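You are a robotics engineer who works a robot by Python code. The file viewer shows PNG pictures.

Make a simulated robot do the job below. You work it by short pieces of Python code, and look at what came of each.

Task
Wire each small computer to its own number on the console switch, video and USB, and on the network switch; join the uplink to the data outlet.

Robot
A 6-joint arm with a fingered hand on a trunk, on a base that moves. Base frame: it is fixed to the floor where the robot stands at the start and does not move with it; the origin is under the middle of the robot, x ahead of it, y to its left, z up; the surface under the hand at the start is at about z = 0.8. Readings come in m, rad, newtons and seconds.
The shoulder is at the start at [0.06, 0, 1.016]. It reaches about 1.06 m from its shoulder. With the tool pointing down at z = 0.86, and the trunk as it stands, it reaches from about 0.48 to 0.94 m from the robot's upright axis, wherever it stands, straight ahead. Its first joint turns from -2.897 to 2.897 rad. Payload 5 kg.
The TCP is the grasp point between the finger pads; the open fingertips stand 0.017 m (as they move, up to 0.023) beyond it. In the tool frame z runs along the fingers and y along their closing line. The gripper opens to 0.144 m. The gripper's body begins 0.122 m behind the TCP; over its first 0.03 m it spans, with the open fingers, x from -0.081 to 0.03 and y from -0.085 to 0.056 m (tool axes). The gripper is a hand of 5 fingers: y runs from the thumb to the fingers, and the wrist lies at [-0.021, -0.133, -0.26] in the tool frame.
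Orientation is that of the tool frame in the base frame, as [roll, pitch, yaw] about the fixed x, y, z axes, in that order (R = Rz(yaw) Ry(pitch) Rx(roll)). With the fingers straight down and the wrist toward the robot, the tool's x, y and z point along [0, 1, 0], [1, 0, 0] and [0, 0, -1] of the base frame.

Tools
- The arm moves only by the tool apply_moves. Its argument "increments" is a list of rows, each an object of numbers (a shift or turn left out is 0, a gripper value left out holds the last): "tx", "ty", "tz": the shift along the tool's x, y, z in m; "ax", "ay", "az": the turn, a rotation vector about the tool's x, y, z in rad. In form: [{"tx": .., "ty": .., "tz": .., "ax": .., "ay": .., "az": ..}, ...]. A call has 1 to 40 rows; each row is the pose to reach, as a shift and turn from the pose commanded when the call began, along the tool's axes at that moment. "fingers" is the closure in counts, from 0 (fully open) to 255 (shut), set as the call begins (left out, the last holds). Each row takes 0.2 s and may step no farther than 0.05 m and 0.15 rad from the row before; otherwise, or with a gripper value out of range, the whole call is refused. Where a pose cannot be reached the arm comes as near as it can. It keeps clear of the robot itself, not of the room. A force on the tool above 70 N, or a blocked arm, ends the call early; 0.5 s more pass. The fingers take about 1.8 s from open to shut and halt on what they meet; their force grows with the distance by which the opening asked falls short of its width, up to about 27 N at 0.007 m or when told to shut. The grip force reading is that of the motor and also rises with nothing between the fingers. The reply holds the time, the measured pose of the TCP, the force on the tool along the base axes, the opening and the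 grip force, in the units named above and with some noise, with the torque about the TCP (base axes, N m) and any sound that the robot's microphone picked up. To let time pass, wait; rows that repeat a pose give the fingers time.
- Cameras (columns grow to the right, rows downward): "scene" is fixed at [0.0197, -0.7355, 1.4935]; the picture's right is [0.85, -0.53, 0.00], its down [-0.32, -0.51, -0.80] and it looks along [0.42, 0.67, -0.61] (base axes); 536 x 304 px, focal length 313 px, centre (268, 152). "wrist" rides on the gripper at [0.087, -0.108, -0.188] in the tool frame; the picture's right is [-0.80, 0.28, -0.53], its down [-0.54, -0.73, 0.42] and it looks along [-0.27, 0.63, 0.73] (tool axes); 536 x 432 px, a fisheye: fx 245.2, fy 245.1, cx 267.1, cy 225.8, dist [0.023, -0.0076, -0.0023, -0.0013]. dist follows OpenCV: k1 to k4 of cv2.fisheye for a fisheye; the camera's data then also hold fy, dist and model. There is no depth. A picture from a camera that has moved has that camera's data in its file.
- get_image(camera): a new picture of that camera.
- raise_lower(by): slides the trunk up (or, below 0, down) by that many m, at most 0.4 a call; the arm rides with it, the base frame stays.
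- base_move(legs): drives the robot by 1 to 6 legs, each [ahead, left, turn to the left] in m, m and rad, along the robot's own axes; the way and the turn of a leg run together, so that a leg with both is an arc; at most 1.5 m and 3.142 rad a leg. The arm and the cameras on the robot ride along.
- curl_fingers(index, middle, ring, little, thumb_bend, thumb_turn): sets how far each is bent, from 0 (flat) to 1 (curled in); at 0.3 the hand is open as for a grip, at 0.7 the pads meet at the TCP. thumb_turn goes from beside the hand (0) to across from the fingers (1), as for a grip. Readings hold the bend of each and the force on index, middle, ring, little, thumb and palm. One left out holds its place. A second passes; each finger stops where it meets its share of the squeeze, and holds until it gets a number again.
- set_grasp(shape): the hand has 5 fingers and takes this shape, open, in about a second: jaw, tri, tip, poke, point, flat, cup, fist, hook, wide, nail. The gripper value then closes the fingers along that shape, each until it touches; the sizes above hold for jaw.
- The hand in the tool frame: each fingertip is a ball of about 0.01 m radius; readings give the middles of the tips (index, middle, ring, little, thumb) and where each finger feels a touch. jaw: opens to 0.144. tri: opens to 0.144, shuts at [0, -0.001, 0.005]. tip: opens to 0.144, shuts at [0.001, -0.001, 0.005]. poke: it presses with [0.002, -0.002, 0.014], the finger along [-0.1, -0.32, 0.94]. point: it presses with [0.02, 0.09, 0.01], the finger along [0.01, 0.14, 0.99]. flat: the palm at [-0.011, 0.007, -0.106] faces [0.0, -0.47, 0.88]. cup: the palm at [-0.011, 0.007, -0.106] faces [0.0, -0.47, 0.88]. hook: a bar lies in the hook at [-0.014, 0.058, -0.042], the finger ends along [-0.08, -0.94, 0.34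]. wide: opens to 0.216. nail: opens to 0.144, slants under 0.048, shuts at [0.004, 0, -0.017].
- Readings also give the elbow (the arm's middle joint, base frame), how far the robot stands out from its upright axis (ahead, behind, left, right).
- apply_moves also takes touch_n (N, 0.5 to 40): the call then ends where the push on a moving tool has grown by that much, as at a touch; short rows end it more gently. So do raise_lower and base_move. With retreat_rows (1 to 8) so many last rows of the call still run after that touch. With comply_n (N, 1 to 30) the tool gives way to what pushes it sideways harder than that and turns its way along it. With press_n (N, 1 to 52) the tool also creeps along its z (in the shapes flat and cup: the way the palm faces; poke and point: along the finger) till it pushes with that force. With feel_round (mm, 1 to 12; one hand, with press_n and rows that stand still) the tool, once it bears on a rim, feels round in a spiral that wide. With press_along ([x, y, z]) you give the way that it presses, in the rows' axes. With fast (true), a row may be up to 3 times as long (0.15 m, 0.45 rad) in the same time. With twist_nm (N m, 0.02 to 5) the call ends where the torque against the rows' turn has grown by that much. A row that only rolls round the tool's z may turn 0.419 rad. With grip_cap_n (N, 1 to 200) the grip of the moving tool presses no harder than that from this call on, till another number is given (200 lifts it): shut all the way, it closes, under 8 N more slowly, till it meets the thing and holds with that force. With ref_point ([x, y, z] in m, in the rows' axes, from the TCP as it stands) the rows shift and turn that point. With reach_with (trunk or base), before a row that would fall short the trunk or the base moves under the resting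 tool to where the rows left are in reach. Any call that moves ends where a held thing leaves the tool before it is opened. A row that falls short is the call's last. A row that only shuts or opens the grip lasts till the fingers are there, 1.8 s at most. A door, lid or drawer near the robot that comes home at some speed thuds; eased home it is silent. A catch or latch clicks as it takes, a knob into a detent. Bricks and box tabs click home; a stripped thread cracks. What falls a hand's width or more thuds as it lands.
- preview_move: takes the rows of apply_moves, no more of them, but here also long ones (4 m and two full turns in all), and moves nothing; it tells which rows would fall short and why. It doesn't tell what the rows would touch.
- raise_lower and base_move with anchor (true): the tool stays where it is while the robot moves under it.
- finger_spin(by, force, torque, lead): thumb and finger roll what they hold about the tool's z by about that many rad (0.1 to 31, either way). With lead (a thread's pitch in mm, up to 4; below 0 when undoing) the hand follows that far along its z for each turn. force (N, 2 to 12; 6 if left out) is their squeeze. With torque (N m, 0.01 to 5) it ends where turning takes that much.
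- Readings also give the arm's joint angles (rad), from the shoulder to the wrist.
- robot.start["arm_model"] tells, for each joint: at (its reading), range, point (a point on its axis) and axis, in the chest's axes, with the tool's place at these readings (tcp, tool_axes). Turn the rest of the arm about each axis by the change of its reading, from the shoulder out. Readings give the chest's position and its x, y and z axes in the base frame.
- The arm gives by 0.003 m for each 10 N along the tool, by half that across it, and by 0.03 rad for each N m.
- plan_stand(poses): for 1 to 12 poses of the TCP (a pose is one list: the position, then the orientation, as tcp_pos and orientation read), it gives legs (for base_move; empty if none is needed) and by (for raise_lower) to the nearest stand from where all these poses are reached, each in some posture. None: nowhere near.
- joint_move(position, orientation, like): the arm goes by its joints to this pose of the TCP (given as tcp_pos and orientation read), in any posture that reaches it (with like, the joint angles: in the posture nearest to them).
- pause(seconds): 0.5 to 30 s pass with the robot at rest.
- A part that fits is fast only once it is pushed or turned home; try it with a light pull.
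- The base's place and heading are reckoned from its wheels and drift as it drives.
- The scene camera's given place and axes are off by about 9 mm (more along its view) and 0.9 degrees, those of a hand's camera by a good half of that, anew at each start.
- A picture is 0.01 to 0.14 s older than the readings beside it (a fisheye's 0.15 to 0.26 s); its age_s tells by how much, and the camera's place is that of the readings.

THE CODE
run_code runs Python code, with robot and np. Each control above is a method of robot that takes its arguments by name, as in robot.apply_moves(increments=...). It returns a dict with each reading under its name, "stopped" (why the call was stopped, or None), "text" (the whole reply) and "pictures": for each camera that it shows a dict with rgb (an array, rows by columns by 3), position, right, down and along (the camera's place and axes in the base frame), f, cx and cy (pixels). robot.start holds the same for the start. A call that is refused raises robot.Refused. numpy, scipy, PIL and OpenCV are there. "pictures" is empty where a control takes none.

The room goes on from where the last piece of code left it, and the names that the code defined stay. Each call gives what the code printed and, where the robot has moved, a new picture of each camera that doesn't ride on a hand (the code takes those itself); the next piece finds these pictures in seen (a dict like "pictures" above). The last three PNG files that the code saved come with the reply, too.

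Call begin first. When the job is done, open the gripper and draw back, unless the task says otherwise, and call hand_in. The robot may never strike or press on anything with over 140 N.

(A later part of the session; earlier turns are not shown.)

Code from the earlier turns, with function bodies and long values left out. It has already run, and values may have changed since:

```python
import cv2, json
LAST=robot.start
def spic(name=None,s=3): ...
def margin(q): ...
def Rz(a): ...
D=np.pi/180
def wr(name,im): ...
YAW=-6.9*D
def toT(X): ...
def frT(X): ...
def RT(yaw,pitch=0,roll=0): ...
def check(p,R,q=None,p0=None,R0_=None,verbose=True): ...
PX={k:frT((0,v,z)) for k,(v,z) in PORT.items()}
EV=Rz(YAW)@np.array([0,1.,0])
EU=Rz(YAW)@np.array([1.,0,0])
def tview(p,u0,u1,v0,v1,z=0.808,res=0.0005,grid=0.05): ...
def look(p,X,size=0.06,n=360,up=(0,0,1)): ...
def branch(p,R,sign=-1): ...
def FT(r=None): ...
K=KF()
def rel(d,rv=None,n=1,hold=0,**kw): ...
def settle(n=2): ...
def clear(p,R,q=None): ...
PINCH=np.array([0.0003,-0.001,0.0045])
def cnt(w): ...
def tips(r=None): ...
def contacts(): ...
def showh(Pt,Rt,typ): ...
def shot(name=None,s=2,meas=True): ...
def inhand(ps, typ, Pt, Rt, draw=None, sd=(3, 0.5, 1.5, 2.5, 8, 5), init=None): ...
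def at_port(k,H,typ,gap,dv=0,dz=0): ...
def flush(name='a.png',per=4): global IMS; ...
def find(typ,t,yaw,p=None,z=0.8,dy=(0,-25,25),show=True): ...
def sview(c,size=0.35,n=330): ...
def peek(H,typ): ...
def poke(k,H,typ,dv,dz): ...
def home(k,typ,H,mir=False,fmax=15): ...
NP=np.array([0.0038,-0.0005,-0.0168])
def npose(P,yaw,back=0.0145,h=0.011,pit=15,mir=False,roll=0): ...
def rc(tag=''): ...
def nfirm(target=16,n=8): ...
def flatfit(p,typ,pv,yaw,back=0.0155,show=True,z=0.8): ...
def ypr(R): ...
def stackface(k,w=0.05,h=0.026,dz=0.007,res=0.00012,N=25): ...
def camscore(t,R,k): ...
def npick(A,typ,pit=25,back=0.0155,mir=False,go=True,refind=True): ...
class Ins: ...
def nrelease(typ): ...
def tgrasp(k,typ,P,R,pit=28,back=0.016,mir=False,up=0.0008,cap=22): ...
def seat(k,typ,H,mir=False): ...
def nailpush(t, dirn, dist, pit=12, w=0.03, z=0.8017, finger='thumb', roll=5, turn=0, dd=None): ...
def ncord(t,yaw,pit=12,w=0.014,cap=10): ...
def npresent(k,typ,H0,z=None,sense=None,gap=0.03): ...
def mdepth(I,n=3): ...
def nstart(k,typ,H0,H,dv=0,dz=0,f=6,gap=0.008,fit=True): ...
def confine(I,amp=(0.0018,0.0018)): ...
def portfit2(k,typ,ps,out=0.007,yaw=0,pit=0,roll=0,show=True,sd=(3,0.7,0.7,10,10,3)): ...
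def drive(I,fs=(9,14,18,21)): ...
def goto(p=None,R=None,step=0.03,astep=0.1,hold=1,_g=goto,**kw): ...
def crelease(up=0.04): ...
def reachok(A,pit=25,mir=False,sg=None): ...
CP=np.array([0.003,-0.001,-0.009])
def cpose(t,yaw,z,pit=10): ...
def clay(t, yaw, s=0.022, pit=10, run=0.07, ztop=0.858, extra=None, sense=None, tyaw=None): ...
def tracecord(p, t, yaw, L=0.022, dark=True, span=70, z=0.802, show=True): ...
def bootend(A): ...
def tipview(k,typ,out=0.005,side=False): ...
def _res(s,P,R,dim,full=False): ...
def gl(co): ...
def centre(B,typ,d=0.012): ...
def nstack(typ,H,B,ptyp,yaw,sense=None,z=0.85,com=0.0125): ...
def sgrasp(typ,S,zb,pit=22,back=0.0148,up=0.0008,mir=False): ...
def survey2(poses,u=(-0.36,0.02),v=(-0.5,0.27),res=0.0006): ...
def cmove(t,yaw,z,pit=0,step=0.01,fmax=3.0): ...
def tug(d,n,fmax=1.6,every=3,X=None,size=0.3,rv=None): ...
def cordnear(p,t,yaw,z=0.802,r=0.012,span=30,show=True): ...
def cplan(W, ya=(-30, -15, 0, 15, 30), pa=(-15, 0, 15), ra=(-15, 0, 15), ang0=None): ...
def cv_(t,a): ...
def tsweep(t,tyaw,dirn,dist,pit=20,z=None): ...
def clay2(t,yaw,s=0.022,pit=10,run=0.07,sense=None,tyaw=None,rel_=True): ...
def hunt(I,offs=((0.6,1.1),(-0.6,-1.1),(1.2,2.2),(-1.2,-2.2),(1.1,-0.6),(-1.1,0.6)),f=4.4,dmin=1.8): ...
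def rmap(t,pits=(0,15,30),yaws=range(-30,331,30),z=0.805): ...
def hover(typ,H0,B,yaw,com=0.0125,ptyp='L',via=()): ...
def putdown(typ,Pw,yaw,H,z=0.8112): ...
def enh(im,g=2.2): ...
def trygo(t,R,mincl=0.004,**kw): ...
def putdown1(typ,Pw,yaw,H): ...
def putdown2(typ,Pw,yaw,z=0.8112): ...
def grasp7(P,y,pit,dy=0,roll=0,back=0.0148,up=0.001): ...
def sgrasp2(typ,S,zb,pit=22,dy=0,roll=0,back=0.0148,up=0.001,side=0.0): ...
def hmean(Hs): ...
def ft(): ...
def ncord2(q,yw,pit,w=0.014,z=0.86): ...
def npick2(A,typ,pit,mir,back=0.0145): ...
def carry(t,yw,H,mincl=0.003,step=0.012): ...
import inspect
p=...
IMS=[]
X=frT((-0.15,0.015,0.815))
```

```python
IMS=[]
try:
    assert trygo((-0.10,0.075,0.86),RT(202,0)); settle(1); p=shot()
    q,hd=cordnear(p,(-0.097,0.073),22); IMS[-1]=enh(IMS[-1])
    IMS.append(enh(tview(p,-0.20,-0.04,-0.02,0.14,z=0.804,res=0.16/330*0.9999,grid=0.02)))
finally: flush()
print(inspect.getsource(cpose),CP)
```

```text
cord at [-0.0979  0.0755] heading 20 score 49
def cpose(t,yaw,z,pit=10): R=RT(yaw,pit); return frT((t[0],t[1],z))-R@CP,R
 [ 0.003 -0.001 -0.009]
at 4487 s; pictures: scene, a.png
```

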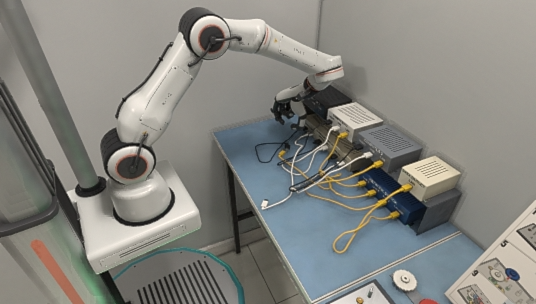

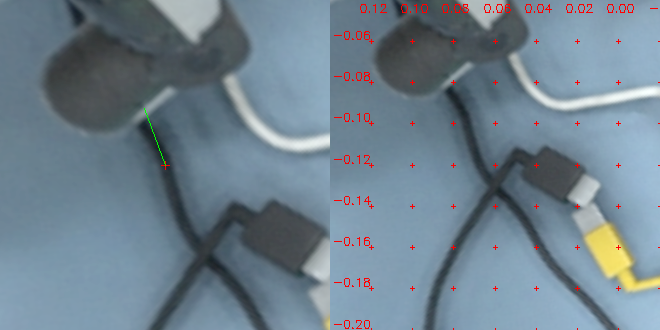

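```python
IMS=[]
try:
    ncord2(q,200,-5); rc()
    cmove((q[0]-0.004,q[1]+0.032),192,0.807,pit=-5,step=0.006); settle(1); p=shot()
    IMS.append(enh(tview(p,-0.24,-0.04,-0.04,0.16,z=0.804,res=0.2/330*0.9999,grid=0.02))); sview((-0.15,0.05,0.81),0.25)
finally: flush()
```

```text
[ 0.07  0.65  0.    1.57 -2.04 -1.38  1.27] 0.82 {'table': np.float64(-0.019), 'dev': np.float64(0.019), 'wall': np.float64(0.122), 'back': np.float64(0.125)}
ball h 11.7 [1.5 0.8 3.8]
 w 0.0001 ff 0.0 0.0 F [-0.8  0.4 -0.3] None [[4.7, 7.8, -16.3], [2.9, -11.3, -17.4]]
cmove [-0.102  0.107  0.806] [-0.6  0.1  0.1]
at 4505 s; pictures: scene, a.png
```

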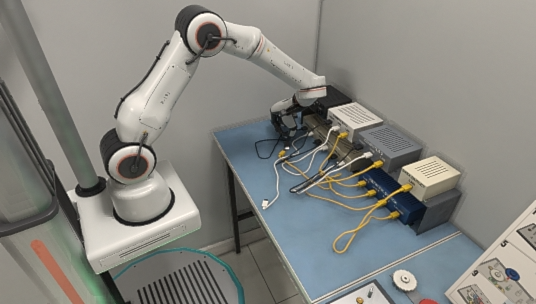

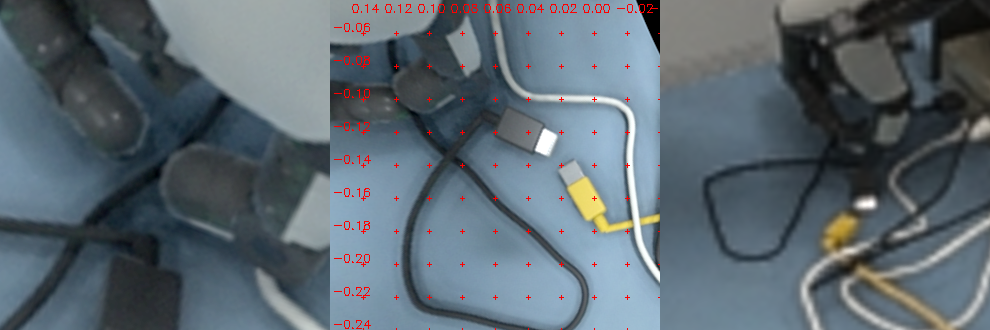

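```python
IMS=[]
try:
    crelease(0.05); assert trygo((-0.12,0.06,0.895),RT(205,-10)); settle(1); p=shot()
    wr('t.png',enh(tview(p,-0.36,0.03,-0.22,0.2,res=0.0006)))
    s=spic(); wr('s.png',cv2.resize(s['rgb'][100:250,220:420],None,fx=5,fy=5,interpolation=cv2.INTER_CUBIC))
finally: flush()
```

```text
at 4511 s; pictures: scene, t.png, s.png
```

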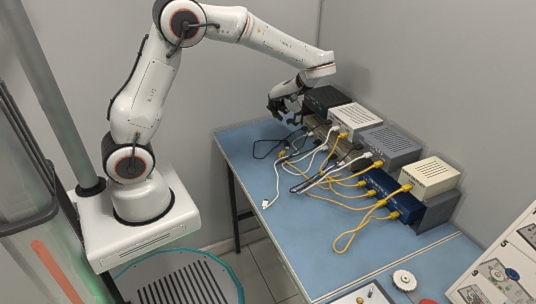

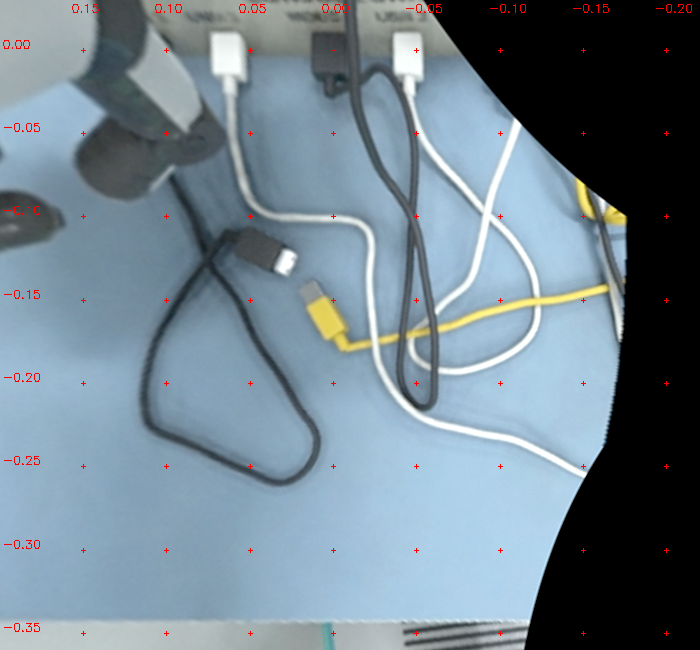

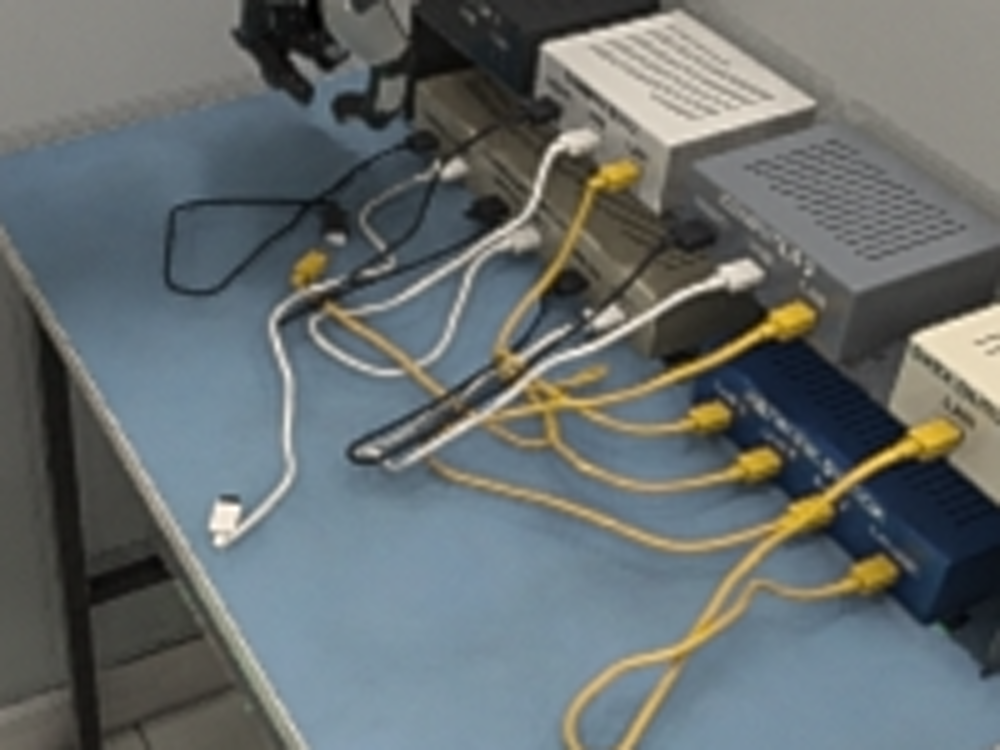

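```python
for t in ((-0.13,0.14),(-0.16,0.15),(-0.2,0.15)):
  print(t)
  for pit in (10,20):
    row=[]
    for y in (-90,-70,-50,-30,-10,10,30):
        g,R=npose(frT((t[0],t[1],0.805)),y,back=0.0145,pit=pit,mir=True); q=branch(g,R,-1)
        if q is None: row.append('--'); continue
        cl=clear(g,R,q); row.append('%d: m%.2f q%.1f w%d d%d|'%(y,margin(q),q[5],cl['wall']*1e3,cl['dev']*1e3))
    print(pit,' '.join(row))
print('insertion')
for pit in (0,5,10,15,20,25):
    Rp=RT(180,-pit); g=PX['C1V']+EU*(-0.013)-Rp@NP; q=branch(g,Rp,-1); print(pit,np.round(q,2),round(margin(q),2),clear(g,Rp,q))
```

```text
(-0.13, 0.14)
10 -90: m0.50 q-0.6 w-32 d65| -70: m0.42 q-0.3 w12 d69| -50: m0.39 q-0.1 w48 d63| -30: m0.44 q-0.4 w50 d63| -10: m0.54 q-0.7 w55 d70| 10: m0.69 q-1.0 w63 d80| 30: m0.84 q-1.3 w59 d50|
20 -90: m0.58 q-0.8 w-57 d65| -70: m0.44 q-0.5 w-11 d74| -50: m0.36 q-0.2 w37 d71| -30: m0.35 q-0.2 w42 d75| -10: m0.42 q-0.5 w54 d83| 10: m0.55 q-0.9 w64 d93| 30: m0.72 q-1.2 w66 d84|
(-0.16, 0.15)
10 -90: m0.44 q-0.6 w-42 d95| -70: m0.35 q-0.3 w2 d99| -50: m0.32 q-0.0 w38 d93| -30: m0.36 q-0.4 w40 d93| -10: m0.46 q-0.7 w45 d101| 10: m0.60 q-1.0 w53 d110| 30: m0.76 q-1.3 w49 d78|
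20 -90: m0.53 q-0.8 w-67 d96| -70: m0.38 q-0.5 w-21 d104| -50: m0.29 q-0.2 w27 d101| -30: m0.27 q-0.2 w32 d105| -10: m0.33 q-0.5 w44 d114| 10: m0.45 q-0.8 w54 d123| 30: m0.62 q-1.1 w56 d114|
(-0.2, 0.15)
10 -90: m0.34 q-0.7 w-42 d135| -70: m0.25 q-0.3 w2 d139| -50: m0.21 q-0.0 w38 d133| -30: m0.24 q-0.3 w40 d133| -10: m0.33 q-0.6 w45 d140| 10: m0.47 q-0.9 w53 d150| 30: m0.62 q-1.2 w49 d117|
20 -90: m0.43 q-0.9 w-67 d136| -70: m0.29 q-0.6 w-21 d144| -50: m0.19 q-0.3 w27 d141| -30: m0.17 q-0.2 w32 d145| -10: m0.22 q-0.5 w44 d154| 10: m0.33 q-0.8 w54 d163| 30: m0.49 q-1.1 w56 d154|
insertion
0 [ 0.03  0.7   0.    1.17 -2.02 -1.51  1.9 ] 0.84 {'table': np.float64(0.101), 'dev': np.float64(-0.01), 'wall': np.float64(0.083), 'back': np.float64(0.053)}
5 [ 0.03  0.64  0.    1.28 -2.05 -1.38  1.77] 0.81 {'table': np.float64(0.101), 'dev': np.float64(-0.009), 'wall': np.float64(0.083), 'back': np.float64(0.069)}
10 [ 0.02  0.57  0.    1.38 -2.06 -1.26  1.64] 0.8 {'table': np.float64(0.102), 'dev': np.float64(-0.008), 'wall': np.float64(0.083), 'back': np.float64(0.076)}
15 [ 0.02  0.51  0.    1.47 -2.06 -1.14  1.51] 0.8 {'table': np.float64(0.102), 'dev': np.float64(-0.005), 'wall': np.float64(0.084), 'back': np.float64(0.083)}
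20 [ 0.02  0.46  0.    1.57 -2.04 -1.03  1.37] 0.82 {'table': np.float64(0.103), 'dev': np.float64(-0.007), 'wall': np.float64(0.083), 'back': np.float64(0.09)}
25 [ 0.01  0.41  0.    1.65 -2.   -0.93  1.22] 0.87 {'table': np.float64(0.104), 'dev': np.float64(-0.009), 'wall': np.float64(0.083), 'back': np.float64(0.097)}
at 4511 s; pictures: none, as the robot has not moved
```

```python
IMS=[]
try:
    assert trygo((-0.135,0.085,0.86),RT(150,0)); settle(1); p=shot()
    q,hd=cordnear(p,(-0.15,0.093),-35,z=0.803,r=0.009); IMS[-1]=enh(IMS[-1])
    IMS.append(enh(tview(p,-0.24,-0.06,-0.01,0.17,z=0.804,res=0.18/330*0.9999,grid=0.02)))
finally: flush()
```

```text
cord at [-0.1488  0.0948] heading -33 score 58
at 4516 s; pictures: scene, a.png
```

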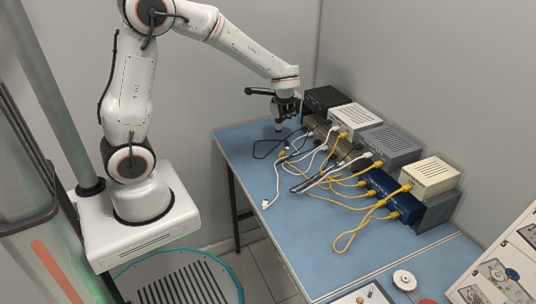

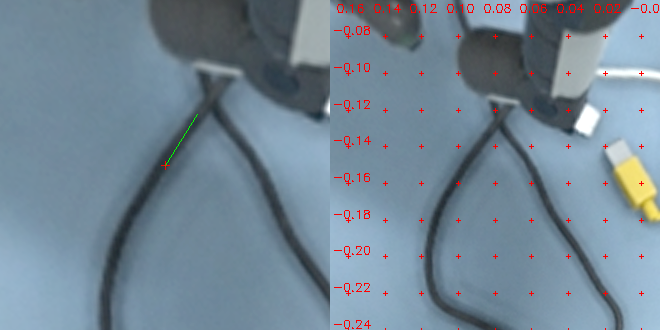

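```python
IMS=[]
try:
    q=q+0.004*np.array([-np.cos(-33*D),-np.sin(-33*D)])
    ncord2(q,147,0); rc()
    cmove((q[0]+0.005,q[1]),150,0.84,pit=0,step=0.008); sview((-0.15,0.08,0.82),0.25)
    cmove((-0.15,0.12),170,0.885,pit=0,step=0.008); settle(1); sview((-0.15,0.1,0.83),0.25); IMS.append(enh(look(shot(),K.p+K.R@CP-[0,0,0.04],0.16,330)))
finally: flush()
```

```text
[ 0.    0.32  0.    2.11 -1.87 -0.63  1.49] 0.45 {'table': np.float64(-0.02), 'dev': np.float64(0.065), 'wall': np.float64(0.107), 'back': np.float64(0.198)}
ball h 10.9 [ 0.9 -0.3  3.6]
 w 0.0 ff 0.0 0.0 F [0.4 0.2 0.6] None [[5.2, 7.5, -14.3], [3.2, -11.4, -17.5]]
cmove [-0.147  0.097  0.84 ] [0.2 0.3 0.1]
cmove [-0.15   0.12   0.886] [-0.3  0.1  0.1]
at 4538 s; pictures: scene, a.png
```

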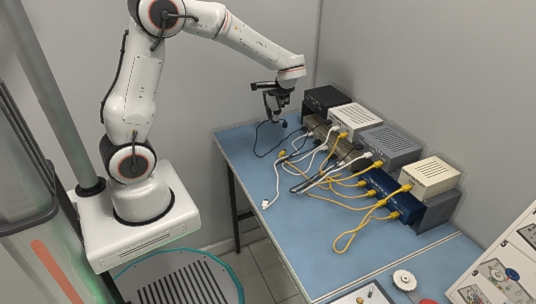

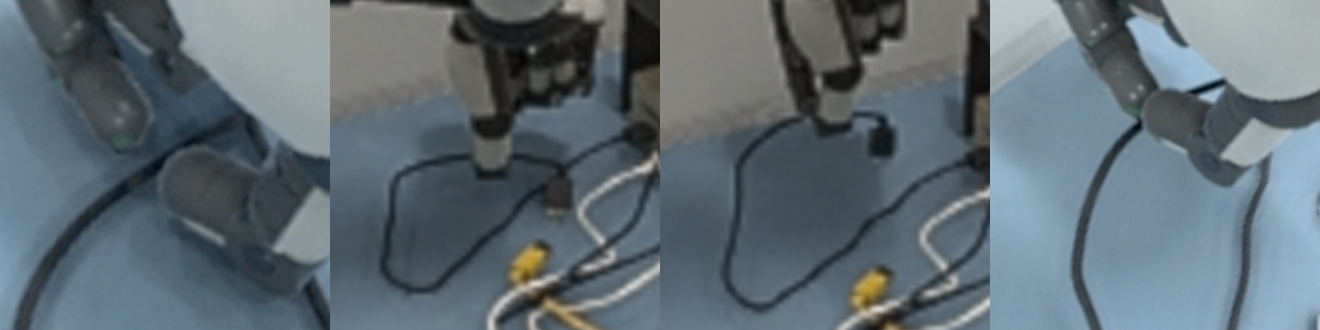

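```python
IMS=[]
try:
    cmove((-0.16,0.145),185,0.862,pit=0,step=0.008); settle(1); sview((-0.15,0.13,0.82),0.2)
    for u,z in ((-0.162,0.848),(-0.170,0.838),(-0.182,0.828),(-0.195,0.818),(-0.207,0.81),(-0.218,0.806)):
        g,R=cpose((u,0.145),185,z,0); goto(g,R,step=0.006,hold=0)
    rel((0,0,0),hold=2); sview((-0.17,0.13,0.81),0.2); IMS.append(enh(look(shot(),frT((-0.17,0.145,0.805)),0.16,330)))
finally: flush()
```

```text
cmove [-0.16   0.145  0.862] [-0.4 -0.1 -0.2]
at 4549 s; pictures: scene, a.png
```

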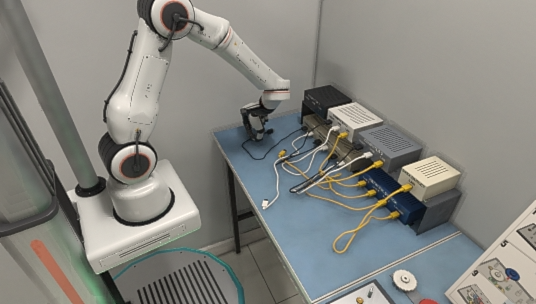

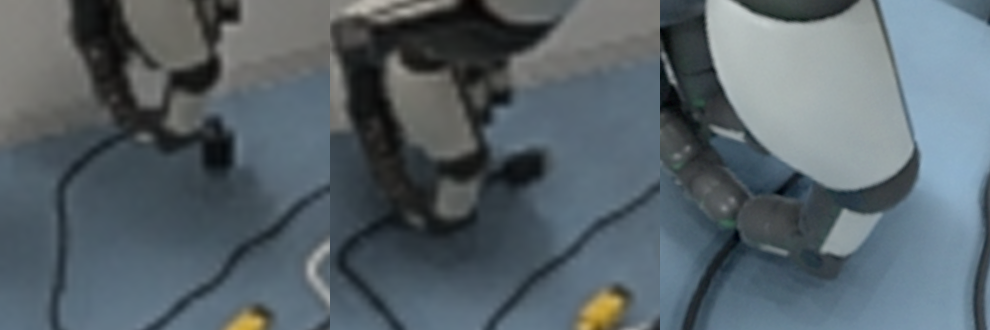

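```python
IMS=[]
try:
    crelease(0.045); assert trygo((-0.125,0.135,0.86),RT(185,-10),fingers=cnt(0.0287)); settle(1); p=shot()
    IMS.append(enh(tview(p,-0.30,-0.08,0.0,0.22,z=0.806,res=0.22/330*0.9999))); sview((-0.17,0.12,0.81),0.25)
finally: flush()
```

```text
at 4555 s; pictures: scene, a.png
```

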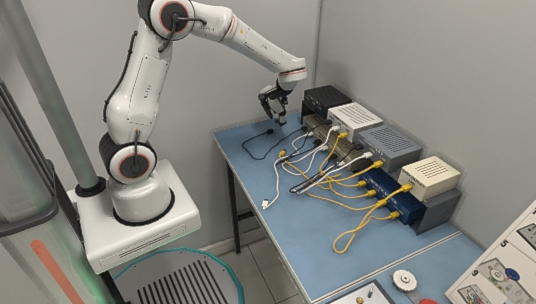

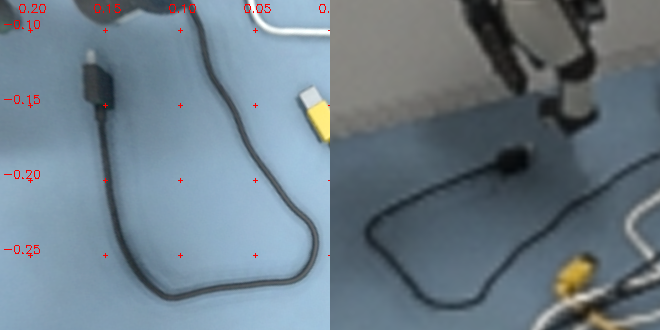

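```python
IMS=[]
try:
    X=frT((-0.135,0.152,0.807)); IMS.append(enh(look(p,X,0.07,330)))
    find('Vs',(-0.124,0.153),5,p,dy=(0,)); find('V',(-0.124,0.155),5,p,dy=(0,)); IMS=[IMS[0]]+[enh(i) for i in IMS[1:]]
finally: flush()
```

```text
find Vs [-0.1283  0.1522  0.8094] yaw 3.8 [0.02]
find V [-0.1246  0.1531  0.8047] yaw 0.5 [0.08]
at 4555 s; pictures: a.png
```

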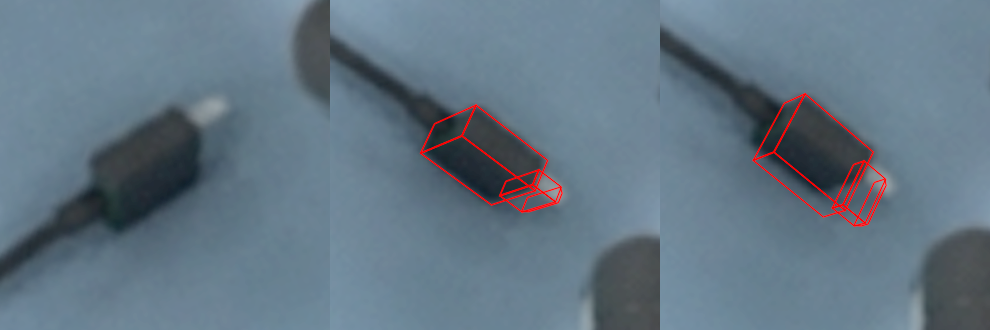

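```python
IMS=[]
try:
    A=(frT((-0.1283,0.1522,0.8094)),3.8)
    g,Rp=npose(*A,back=0.012,h=0.0175,pit=5,mir=True); check(g+[0,0,0.02],Rp)
    goto(g+[0,0,0.025],Rp,step=0.01,fingers=cnt(0.034),grip_cap_n=5); settle(1); goto(g,Rp,step=0.005,touch_n=3); rc()
    th=K.p+K.R@tips()[1]; gap=(A[0]-th)@(Rz(YAW+3.8*D)[:,1])-0.010-0.00465; print('gap',gap,th[2])
    d=np.array([-np.sin(3.8*D),np.cos(3.8*D),0])
    rel(d*(gap-0.001),n=3,hold=1); IMS.append(enh(look(shot(),A[0]-EU*0.01,0.08,330)))
    rel(d*0.014+[0,0,0.001],n=8,hold=2,touch_n=3); IMS.append(enh(look(shot(),A[0]-EU*0.01,0.08,330))); rc()
    rel(-d*0.003+[0,0,0.03],n=3); rel((0.02,-0.01,0.005),n=2); settle(1); p=shot(); IMS.append(enh(look(p,A[0]-EU*0.01+EV*0.01,0.08,330)))
    A=find('V',(-0.129,0.167),4,p,dy=(0,)); IMS[-1]=enh(IMS[-1])
finally: flush()
```

```text
q [-0.06  0.45  0.    1.82 -2.01 -1.05  1.39] margin 0.73 jump 0.03 err 0.0000 {'table': 0.007, 'dev': 0.066, 'wall': 0.048, 'back': 0.198}
 w 0.0339 ff 0.0 0.0 F [-0.1 -0.6  0.5] None [[3.2, 28.7, -16.4], [2.7, -30.4, -18.7]]
gap 0.015255949508115521 0.8198998768526999
 w 0.0339 ff 0.0 0.0 F [-0.2 -0.1  0.1] None [[3.2, 28.7, -16.4], [2.7, -30.4, -18.7]]
find V [-0.13    0.1711  0.8047] yaw 12.2 [0.02]
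at 4567 s; pictures: scene, a.png
```

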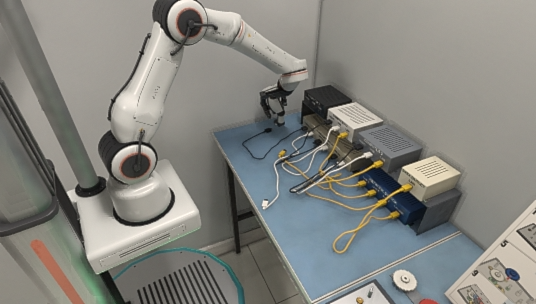

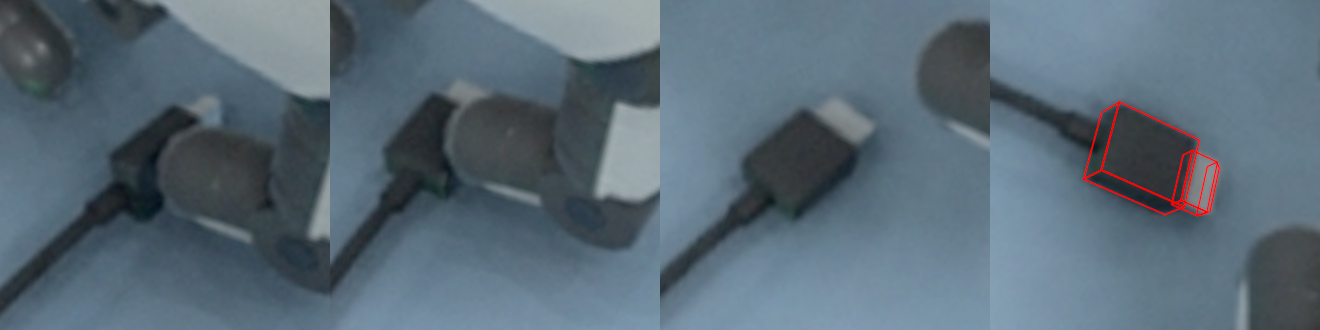

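```python
IMS=[]
try:
    g,Rp=npose(*A,back=0.0155,pit=18,mir=True); qq=branch(g,Rp,-1); print(np.round(qq,2),margin(qq),clear(g,Rp,qq))
    H0=npick(A,'V',pit=18,back=0.0155,mir=True,refind=False); IMS[-1]=enh(IMS[-1])
    rel((0,0,0.02),n=3,hold=1); rc('lifted'); p=shot(); IMS.append(enh(look(p,K.p+K.R@NP,0.09,330)))
    H=inhand([p],'V',*H0,IMS,sd=(2,0.5,1.2,1.5,5,3)); showh(*H,'V'); IMS[-1]=enh(IMS[-1])
finally: flush()
```

```text
[-0.09  0.42  0.    1.96 -1.85 -0.89  0.9 ] 0.6047824805990936 {'table': np.float64(-0.018), 'dev': np.float64(0.093), 'wall': np.float64(0.035), 'back': np.float64(0.225)}
ball h 12.1
down w 0.031 ff 2.5 0.1 F [0.7 0.2 2.6] None [[2.9, 26.1, -16.2], [2.6, -27.1, -18.5]]
shut w 0.014 ff 18.2 16.3 F [0.6 0.9 3.3] [[-2.5, -7.9, 4.9], [-1.6, 8.7, 6.0]] [[5.8, 17.4, -16.0], [3.9, -18.8, -18.4]]
  nose [-16.1  -0.9  -1.9] roll -179.9 yaw -0.0 pitch 162.0 contacts in plug [[-14.5, 9.6, 5.8], [-13.8, -10.1, 4.9]]
lifted w 0.0139 ff 8.0 7.4 F [-0.6 -0.2 -0.2] [[-0.9, -6.9, 1.5], [0.3, 7.2, 5.9]] [[4.7, 15.7, -16.0], [3.9, -18.8, -18.4]]
  nose [-16.   -0.4  -2.2] roll -179.9 yaw -0.8 pitch 161.8 contacts in plug [[-14.3, 10.1, 4.7], [-14.3, -10.2, 4.5]]
at 4583 s; pictures: scene, a.png
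```

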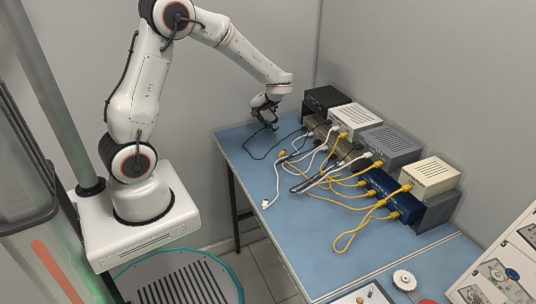

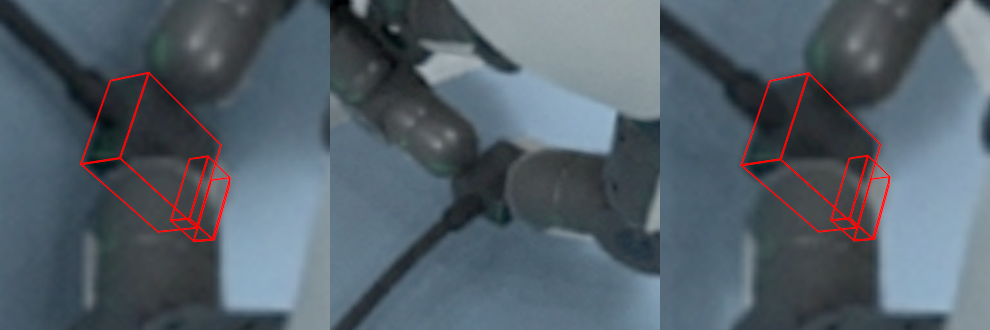

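```python
IMS=[]
try:
    carry((-0.16,0.11,0.835),15,H); rc()
    carry((-0.17,0.05,0.84),22,H); rc(); settle(1); p=shot(); B=find('L',(-0.149,0.010),31,p); IMS[-1]=enh(IMS[-1])
    H=inhand([p],'V',*H0,IMS,sd=(2,0.5,1.2,1.5,5,3)); showh(*H,'V'); IMS[-1]=enh(IMS[-1])
    IMS.append(enh(tview(p,-0.30,-0.08,-0.07,0.15,z=0.806,res=0.22/330*0.9999)))
finally: flush()
```

```text
w 0.0139 ff 8.0 7.4 F [ 0.4  0.1 -0.3] [[-1.5, -6.8, 2.4], [-0.3, 8.0, 5.0]] [[4.7, 15.7, -16.0], [3.9, -18.8, -18.4]]
 w 0.0131 ff 7.8 8.1 F [ 0.2  0.3 -0.3] [[-4.5, -7.4, 5.9], [-3.5, 8.7, 9.4]] [[4.3, 16.3, -15.6], [3.6, -19.7, -17.3]]
find L [-0.1504  0.0098  0.8056] yaw 32.2 [0.18]
  nose [-16.1  -1.   -3.3] roll -179.5 yaw -0.1 pitch 167.2 contacts in plug [[-8.5, 10.4, 3.1], [-7.7, -9.8, -0.2]]
at 4588 s; pictures: scene, a.png
```

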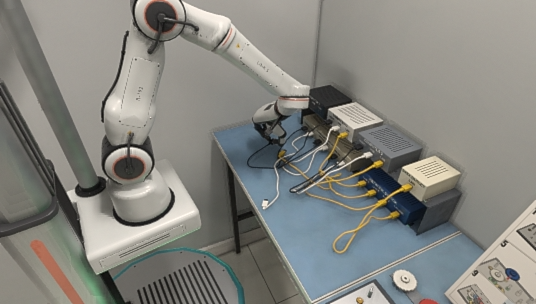

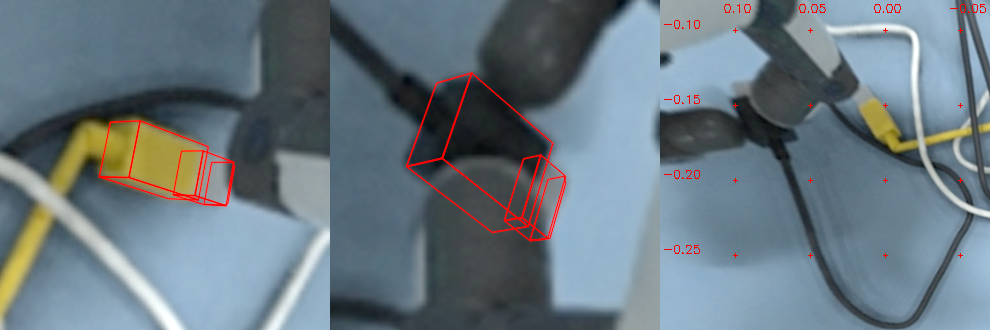

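```python
IMS=[]
try:
    cB=centre(B,'L'); Rp=RT(180+30,-18); cm=tips().mean(0)+np.array([-0.001,0.0005,0.004])
    g=np.r_[cB[:2],0.8112+0.0093]-Rp@cm
    goto(g+[0,0,0.016],Rp,step=0.007,astep=0.05); settle(1); rc()
    p=shot(); IMS.append(enh(look(p,cB+[0,0,0.015],0.09,330))); H=inhand([p],'V',*H0,IMS,sd=(2,0.5,2,1.5,12,3)); showh(*H,'V'); IMS[-1]=enh(IMS[-1]); sview(toT(cB)+[0,0,0.015],0.12)
finally: flush()
```

```text
w 0.013 ff 7.8 7.7 F [-0.2 -0.   0.2] [[-4.3, -7.5, 5.8], [-5.7, 8.7, 10.3]] [[4.3, 16.3, -15.6], [3.6, -19.7, -17.3]]
  nose [-17.2   0.   -5.6] roll -179.6 yaw -2.9 pitch 175.9 contacts in plug [[-8.2, 9.6, 1.1], [-5.1, -10.2, -0.2]]
at 4593 s; pictures: scene, a.png
```

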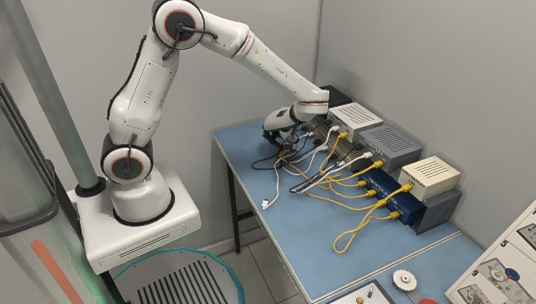

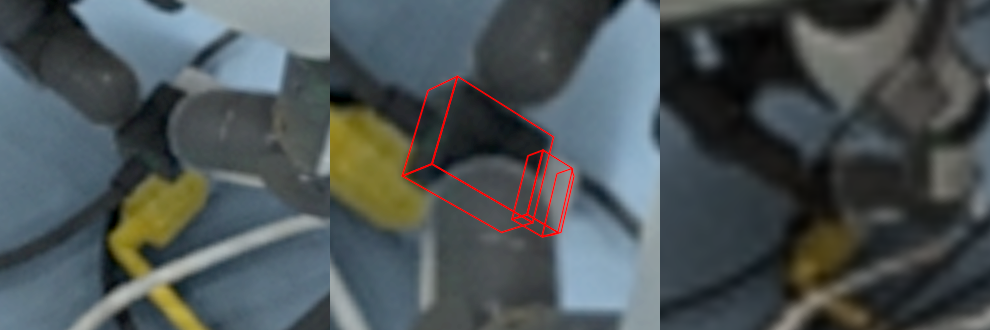

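```python
IMS=[]
try:
    goto(g+[0,0,0.006],Rp,step=0.003,touch_n=2); rc()
    for i in range(14):
        rel((0,0,-0.0008),hold=2,meas=False)
        if FT()[2]>1.8 or contacts() is None: break
    print('dz %.1f'%((K.p-g)[2]*1e3),'ball h',np.round([(K.p+K.R@t)[2]-0.8 for t in tips()],4)); rc()
    p=shot(); IMS.append(enh(look(p,cB+[0,0,0.01],0.08,330))); H=inhand([p],'V',*H0,IMS,sd=(2,0.5,2,1.5,12,3)); showh(*H,'V'); IMS[-1]=enh(IMS[-1]); print(toT(K.p+K.R@H[0]))
finally: flush()
```

```text
w 0.0134 ff 7.6 7.7 F [0.1 0.1 0.2] [[-4.3, -6.0, 6.4], [-5.5, 9.7, 11.0]] [[4.1, 15.5, -15.6], [3.5, -19.9, -18.2]]
dz 1.1 ball h [0.0254 0.0266]
 w 0.0126 ff 15.4 16.1 F [0.6 0.3 2.5] [[-6.0, -7.2, 8.2], [-4.5, 7.7, 9.3]] [[4.4, 16.4, -17.0], [3.4, -18.6, -17.9]]
  nose [-17.1  -0.6  -3.5] roll -179.8 yaw -0.6 pitch 167.4 contacts in plug [[-8.4, 9.9, 1.3], [-8.5, -10.4, 0.9]]
[-0.1491  0.0106  0.8185]
at 4600 s; pictures: scene, a.png
```

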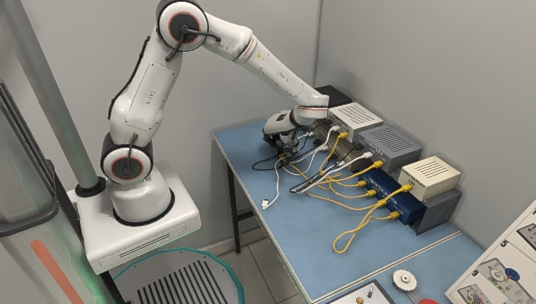

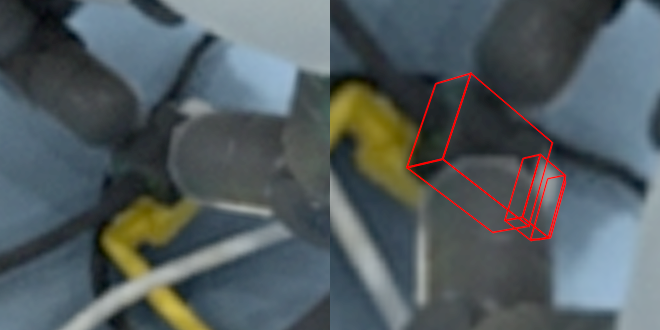

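```python
IMS=[]
try:
    rel((0,0,0),hold=4,fingers=255,grip_cap_n=1.5); rc('light')
    for i in range(9):
        rel((0,0,-0.001),hold=2,meas=False); rc('h %.1f'%(np.mean([(K.p+K.R@t)[2]-0.8 for t in tips()])*1e3))
        if FT()[2]>6.5: break
    p=shot(); IMS.append(enh(look(p,cB+[0,0,0.01],0.08,330)))
finally: flush()
```

```text
light w 0.0132 ff 1.9 1.9 F [0.5 0.8 2.4] [[0.4, -8.5, 4.1], [-1.9, 6.3, 7.5]] [[4.4, 16.4, -17.0], [3.4, -18.6, -17.9]]
h 25.0 w 0.0133 ff 1.8 2.0 F [0.7 0.8 2. ] [[0.8, -8.2, 3.9], [-2.2, 7.3, 7.9]] [[4.4, 16.4, -17.0], [3.4, -18.6, -17.9]]
h 23.5 w 0.0135 ff 3.0 2.6 F [-0.3  0.9  3.9] [[1.1, -8.3, 2.1], [-0.5, 8.1, 6.2]] [[4.3, 17.3, -15.9], [3.4, -18.6, -17.9]]
h 22.5 w 0.0136 ff 2.7 3.5 F [ 0.2 -0.8  4.6] [[0.9, -8.2, 1.2], [-0.1, 7.5, 6.0]] [[4.3, 17.3, -15.9], [3.4, -18.6, -17.9]]
h 21.5 w 0.0139 ff 3.5 3.3 F [-0.4  1.1  5. ] [[-0.4, -8.0, 0.5], [0.5, 7.0, 4.0]] [[4.3, 17.3, -15.9], [3.4, -18.6, -17.9]]
h 20.5 w 0.0139 ff 3.3 3.5 F [0.4 0.8 5.1] [[0.2, -8.3, 0.3], [0.4, 8.3, 1.2]] [[4.3, 17.3, -15.9], [3.4, -18.6, -17.9]]
h 19.7 w 0.0142 ff 3.7 3.3 F [-0.4 -0.3  4.5] [[-0.6, -8.5, -0.6], [0.5, 9.1, 0.6]] [[4.3, 17.3, -15.9], [3.2, -20.3, -18.3]]
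h 17.9 w 0.0136 ff 1.8 1.8 F [-0.  -0.2  2.1] [[1.5, -7.8, -0.9], [-1.3, 9.8, -0.3]] [[3.8, 17.0, -15.5], [3.8, -20.4, -16.9]]
h 17.2 w 0.0136 ff 2.2 1.7 F [-0.3  0.8  2.1] [[0.7, -8.7, -1.1], [-1.5, 8.0, 0.7]] [[3.8, 17.0, -15.5], [4.3, -18.8, -17.8]]
h 16.2 w 0.0137 ff 1.5 2.0 F [-0.3  0.4  1.7] [[1.1, -8.8, -0.7], [-1.6, 7.7, 1.3]] [[3.8, 17.0, -15.5], [4.3, -18.8, -17.8]]
at 4608 s; pictures: scene, a.png
```

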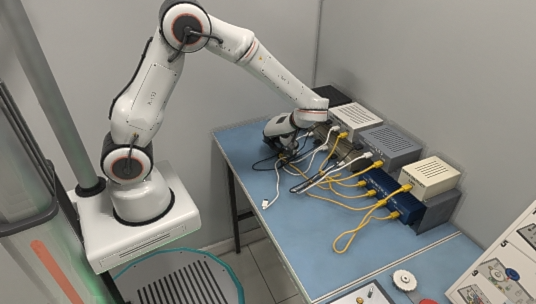

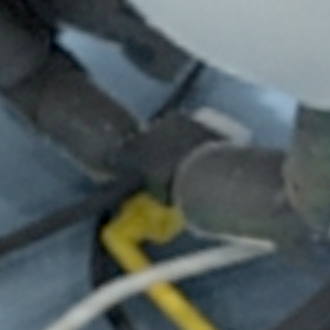

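```python
IMS=[]
try:
    rel((0,0,0.0003),hold=3,fingers=255,grip_cap_n=8); rc()
    p=shot(); H0=flatfit(p,'V',np.mean(contacts(),0),30,back=0.0135,z=0.8112); showh(*H0,'V'); IMS[-1]=enh(IMS[-1])
    rel((0,0,0.012),n=3); rel((0,0,0),hold=4,fingers=255,grip_cap_n=21); rc('firm')
    rel((-0.01,0.02,0.03),n=4); settle(1); p=shot(); H=inhand([p],'V',*H0,IMS,sd=(2,0.5,1.2,2.5,5,3)); showh(*H,'V'); IMS[-1]=enh(IMS[-1]); rc()
    IMS.append(enh(look(p,K.p+K.R@H[0],0.07,330))); sview((-0.18,0.03,0.82),0.3)
finally: flush()
```

```text
w 0.0129 ff 3.0 3.3 F [ 0.6 -0.3  1.6] [[1.3, -7.0, -0.2], [-2.0, 7.6, 1.3]] [[4.9, 16.4, -15.7], [4.3, -18.8, -17.8]]
  nose [-18.7  -0.8  -8.6] roll -179.9 yaw 0.1 pitch 161.8 contacts in plug [[-15.8, 9.7, 0.0], [-15.0, -10.4, 0.4]]
firm w 0.0126 ff 8.4 8.2 F [-0.1  0.  -0.5] [[-0.2, -6.8, 1.0], [-0.4, 6.6, 1.0]] [[4.4, 15.9, -16.2], [3.2, -17.7, -18.6]]
  nose [-19.5  -0.2  -9.3] roll 179.9 yaw -0.8 pitch 163.7 contacts in plug [[-15.6, 9.9, -0.2], [-16.1, -10.4, 2.0]]
 w 0.0126 ff 8.5 8.4 F [ 0.1  0.1 -0.4] [[-0.6, -6.5, 0.3], [0.2, 6.8, 0.5]] [[4.4, 15.9, -16.2], [3.2, -17.7, -18.6]]
at 4616 s; pictures: scene, a.png
```

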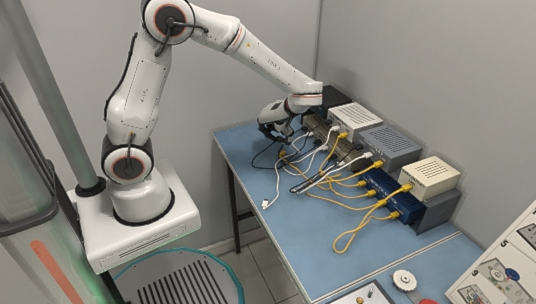

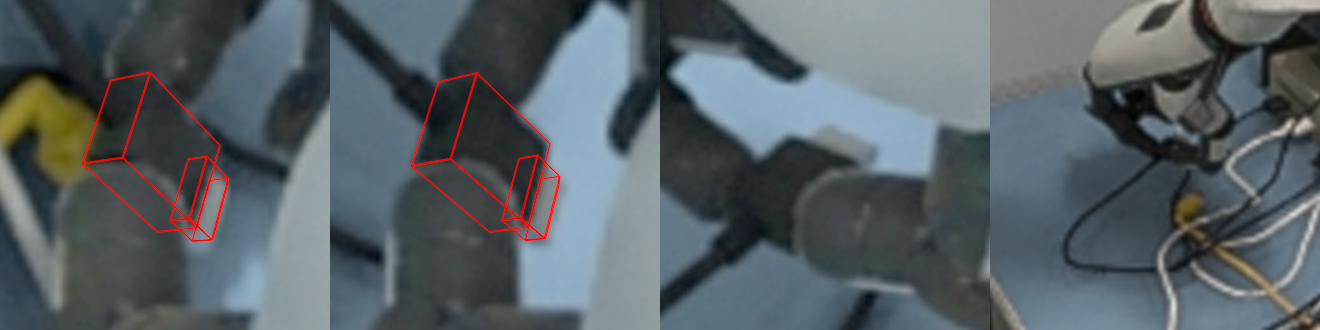

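```python
IMS=[]
try:
    nfirm(target=15,n=5)
    p=shot(); H=inhand([p],'V',*H0,IMS,sd=(2,0.5,1.2,2.5,5,3)); showh(*H,'V'); IMS[-1]=enh(IMS[-1]); print(LAST['text'][-900:])
finally: flush()
```

```text
firm w 0.0126 ff 8.6 8.5 F [-0.1  0.2  0.1] [[-0.5, -7.3, 1.1], [-0.7, 6.7, 0.4]] [[4.4, 15.9, -16.2], [3.2, -17.7, -18.6]]
firm w 0.0126 ff 8.4 8.4 F [-0.   0.1 -0.2] [[-0.2, -6.8, 0.1], [0.0, 7.5, 0.7]] [[4.4, 15.9, -16.2], [3.2, -17.7, -18.6]]
firm w 0.0119 ff 8.7 8.5 F [ 0.   0.1 -0.5] [[0.9, -7.2, 0.9], [-0.9, 6.9, 0.7]] [[4.4, 15.9, -16.2], [3.7, -17.8, -17.4]]
firm w 0.0119 ff 8.6 8.5 F [-0.1  0.3 -0.2] [[0.6, -7.1, 0.7], [-0.5, 7.2, 1.3]] [[4.4, 15.9, -16.2], [3.7, -17.8, -17.4]]
firm w 0.0119 ff 8.7 8.5 F [-0.2  0.   0. ] [[1.0, -7.5, 0.2], [-0.8, 6.8, 0.2]] [[4.4, 15.9, -16.2], [3.7, -17.8, -17.4]]
  nose [-19.2  -0.1  -9.3] roll 179.9 yaw -1.0 pitch 163.6 contacts in plug [[-16.1, 9.4, -0.3], [-15.5, -9.9, 1.4]]
time: 4623.2
tcp_pos: [0.5537, 0.0482, 0.8436]
orientation: [-3.139, 0.321, -2.741]
force: [0.3, 0.7, 0.3]
mean force: [-0.32, 0.22, -0.19]
torque: [0.01, 0.04, 0.01]
width: 0.0125
finger_force: 10.5
shape: nail
bend: [0.73, 1.0, 1.0, 1.0, 0.51, 1.0]
finger forces: [9.4, 0.0, 0.1, 0.1, 9.1, 0.0]
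fingertips: [[0.0044, 0.0162, -0.0164], [-0.012, -0.0033, -0.0833], [-0.0359, -0.0068, -0.0922], [-0.0531, -0.0089, -0.0998], [0.003, -0.0179, -0.0183]]
touch: [[0.0047, 0.0088, -0.0159], -, -, -, [0.0033, -0.0105, -0.0173]]
joint angles: [0.197, 0.353, 0.0, 1.922, -1.984, -1.381, 0.833]
elbow: [0.2167, -0.0281, 1.3332]
trunk travel left (down, up): [-0.425, 0.165]
robot x, y, heading: [0.0016, -0.0021, -0.0]
stands out: [0.602, 0.319, 0.319, 0.319]
chest position: [0.0016, 0.0009, 1.016]
chest axes: [[1.0, 0.0, -0.001], [0.0, 1.0, -0.0003], [0.001, 0.0003, 1.0]]
at 4623 s; pictures: scene, a.png
```

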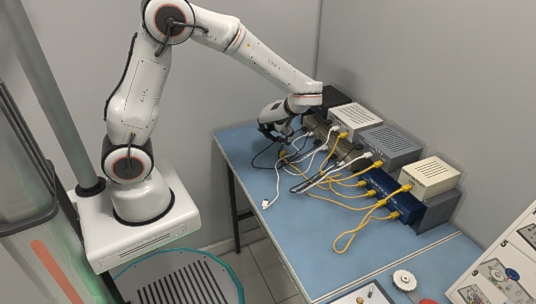

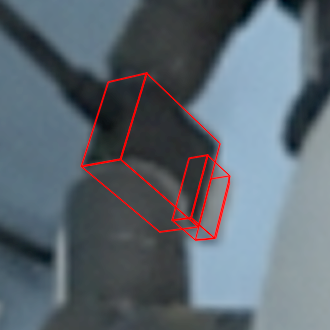

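```python
IMS=[]
try:
    rel((0,0,-0.015),n=3)
    for cap in (5,10,14,18,22):
        rel((0,0,0),hold=5,fingers=255,grip_cap_n=cap,meas=False); rc('cap %d'%cap)
        if contacts() is None: break
    if contacts() is not None and LAST['finger forces'][0]<13:
        rel((0,0,0),hold=6,fingers=255,grip_cap_n=200,meas=False); rc('nocap')
    print(LAST['text'][:300])
finally: flush()
```

```text
cap 5 w 0.0124 ff 3.7 3.6 F [ 0.2  0.2 -0.2] [[1.4, -5.9, -0.5], [-1.0, 7.9, 1.2]] [[4.0, 15.0, -15.0], [3.4, -18.8, -17.9]]
cap 10 w 0.0123 ff 4.7 4.6 F [ 0.3  0.1 -0.2] [[1.7, -7.9, -0.5], [0.0, 7.9, 0.1]] [[3.9, 16.4, -15.7], [2.9, -18.9, -17.2]]
cap 14 w 0.0125 ff 5.7 5.5 F [ 0.   0.2 -0.3] [[-0.2, -6.9, 0.8], [-0.8, 7.7, 0.6]] [[4.9, 16.0, -16.3], [3.5, -18.9, -18.5]]
cap 18 w 0.0124 ff 7.5 7.6 F [-0.   0.1  0. ] [[0.3, -6.8, 0.4], [0.9, 7.1, 0.0]] [[4.9, 16.0, -16.3], [2.7, -18.1, -18.0]]
cap 22 w 0.0125 ff 8.4 8.3 F [ 0.   0.3 -0.3] [[0.7, -6.8, -1.0], [0.5, 7.0, 0.0]] [[3.8, 16.2, -15.5], [2.7, -18.1, -18.0]]
nocap w 0.0122 ff 11.1 11.0 F [-0.2  0.2 -0.3] [[-0.5, -7.1, 0.2], [0.4, 7.1, -0.6]] [[3.8, 16.2, -15.5], [2.7, -18.1, -18.0]]
time: 4633.9
tcp_pos: [0.5538, 0.0483, 0.8288]
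orientation: [-3.139, 0.321, -2.741]
force: [0.4, 0.1, -0.6]
mean force: [-0.15, 0.24, -0.26]
torque: [0.01, 0.0, -0.01]
width: 0.0122
finger_force: 12.1
shape: nail
bend: [0.73, 1.0, 1.0, 1.0, 0.52, 1.0]
finger forces: [11.1, 0.0, 0.0, 0.0, 11.0, 0.0]
at 4634 s; pictures: scene
```

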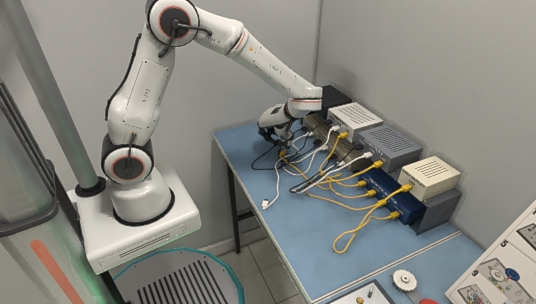

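```python
IMS=[]
try:
    carry((-0.17,0.06,0.88),20,H); rc()
    carry((-0.12,0.11,0.925),5,H); rc(); sview((-0.15,0.05,0.86),0.35)
    g,Rp=at_port('C1V',H,'V',0.03,0,0.002); check(g,Rp); goto(g,Rp,step=0.012,astep=0.06); settle(1); rc()
    p=shot(); H1=inhand([p],'V',*H0,IMS,sd=(1.5,0.5,1.2,2.5,5,3)); showh(*H1,'V'); IMS[-1]=enh(IMS[-1]); IMS.append(enh(look(p,PX['C1V']-EU*0.02,0.1,330))); sview((-0.12,0.08,0.87),0.35)
finally: flush()
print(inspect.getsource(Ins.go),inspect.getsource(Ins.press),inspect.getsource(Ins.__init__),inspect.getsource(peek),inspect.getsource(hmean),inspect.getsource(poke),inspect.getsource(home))
```

```text
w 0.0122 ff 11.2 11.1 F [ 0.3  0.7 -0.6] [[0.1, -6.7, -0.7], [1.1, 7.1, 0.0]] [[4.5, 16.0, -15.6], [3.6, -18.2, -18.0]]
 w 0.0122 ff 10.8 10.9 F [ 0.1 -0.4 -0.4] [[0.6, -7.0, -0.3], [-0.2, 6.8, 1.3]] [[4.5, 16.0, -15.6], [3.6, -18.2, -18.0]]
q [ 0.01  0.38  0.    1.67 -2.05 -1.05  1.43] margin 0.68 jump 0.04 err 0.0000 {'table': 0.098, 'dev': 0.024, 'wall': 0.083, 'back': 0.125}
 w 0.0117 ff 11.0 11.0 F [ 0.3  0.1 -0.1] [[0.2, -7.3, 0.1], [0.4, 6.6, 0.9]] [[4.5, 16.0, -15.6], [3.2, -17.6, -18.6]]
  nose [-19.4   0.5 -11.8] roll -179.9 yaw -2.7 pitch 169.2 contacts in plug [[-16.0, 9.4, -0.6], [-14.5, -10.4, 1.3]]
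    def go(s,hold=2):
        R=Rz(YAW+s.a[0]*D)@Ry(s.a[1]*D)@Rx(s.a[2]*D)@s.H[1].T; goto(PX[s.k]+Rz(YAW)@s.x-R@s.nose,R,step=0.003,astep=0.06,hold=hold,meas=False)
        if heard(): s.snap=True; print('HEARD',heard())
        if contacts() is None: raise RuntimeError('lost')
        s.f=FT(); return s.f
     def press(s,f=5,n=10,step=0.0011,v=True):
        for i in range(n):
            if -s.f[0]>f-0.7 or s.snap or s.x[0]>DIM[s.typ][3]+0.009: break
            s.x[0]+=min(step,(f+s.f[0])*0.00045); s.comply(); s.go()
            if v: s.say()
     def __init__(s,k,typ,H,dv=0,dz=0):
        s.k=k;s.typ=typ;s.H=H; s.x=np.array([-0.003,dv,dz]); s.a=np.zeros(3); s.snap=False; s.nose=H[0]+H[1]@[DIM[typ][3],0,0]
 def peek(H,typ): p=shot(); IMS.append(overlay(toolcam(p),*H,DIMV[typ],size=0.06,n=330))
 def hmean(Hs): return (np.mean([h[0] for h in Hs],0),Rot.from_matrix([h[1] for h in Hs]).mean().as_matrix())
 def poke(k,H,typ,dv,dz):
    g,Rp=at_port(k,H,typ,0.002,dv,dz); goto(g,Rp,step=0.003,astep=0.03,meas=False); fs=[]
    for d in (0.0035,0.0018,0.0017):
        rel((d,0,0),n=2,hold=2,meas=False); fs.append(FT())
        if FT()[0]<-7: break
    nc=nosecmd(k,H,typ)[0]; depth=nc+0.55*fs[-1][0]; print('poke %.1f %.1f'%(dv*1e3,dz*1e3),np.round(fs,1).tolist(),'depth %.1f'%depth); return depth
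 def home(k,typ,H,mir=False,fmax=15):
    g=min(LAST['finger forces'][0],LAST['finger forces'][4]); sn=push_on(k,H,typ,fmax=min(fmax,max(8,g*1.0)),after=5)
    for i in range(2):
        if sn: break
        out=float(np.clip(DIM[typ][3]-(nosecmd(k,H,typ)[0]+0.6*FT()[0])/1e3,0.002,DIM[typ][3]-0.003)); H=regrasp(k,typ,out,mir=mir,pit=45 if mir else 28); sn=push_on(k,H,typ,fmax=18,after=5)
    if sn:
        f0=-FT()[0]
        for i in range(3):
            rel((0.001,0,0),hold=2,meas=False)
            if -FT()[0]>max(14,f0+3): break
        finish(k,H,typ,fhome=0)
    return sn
at 4641 s; pictures: scene, a.png
```

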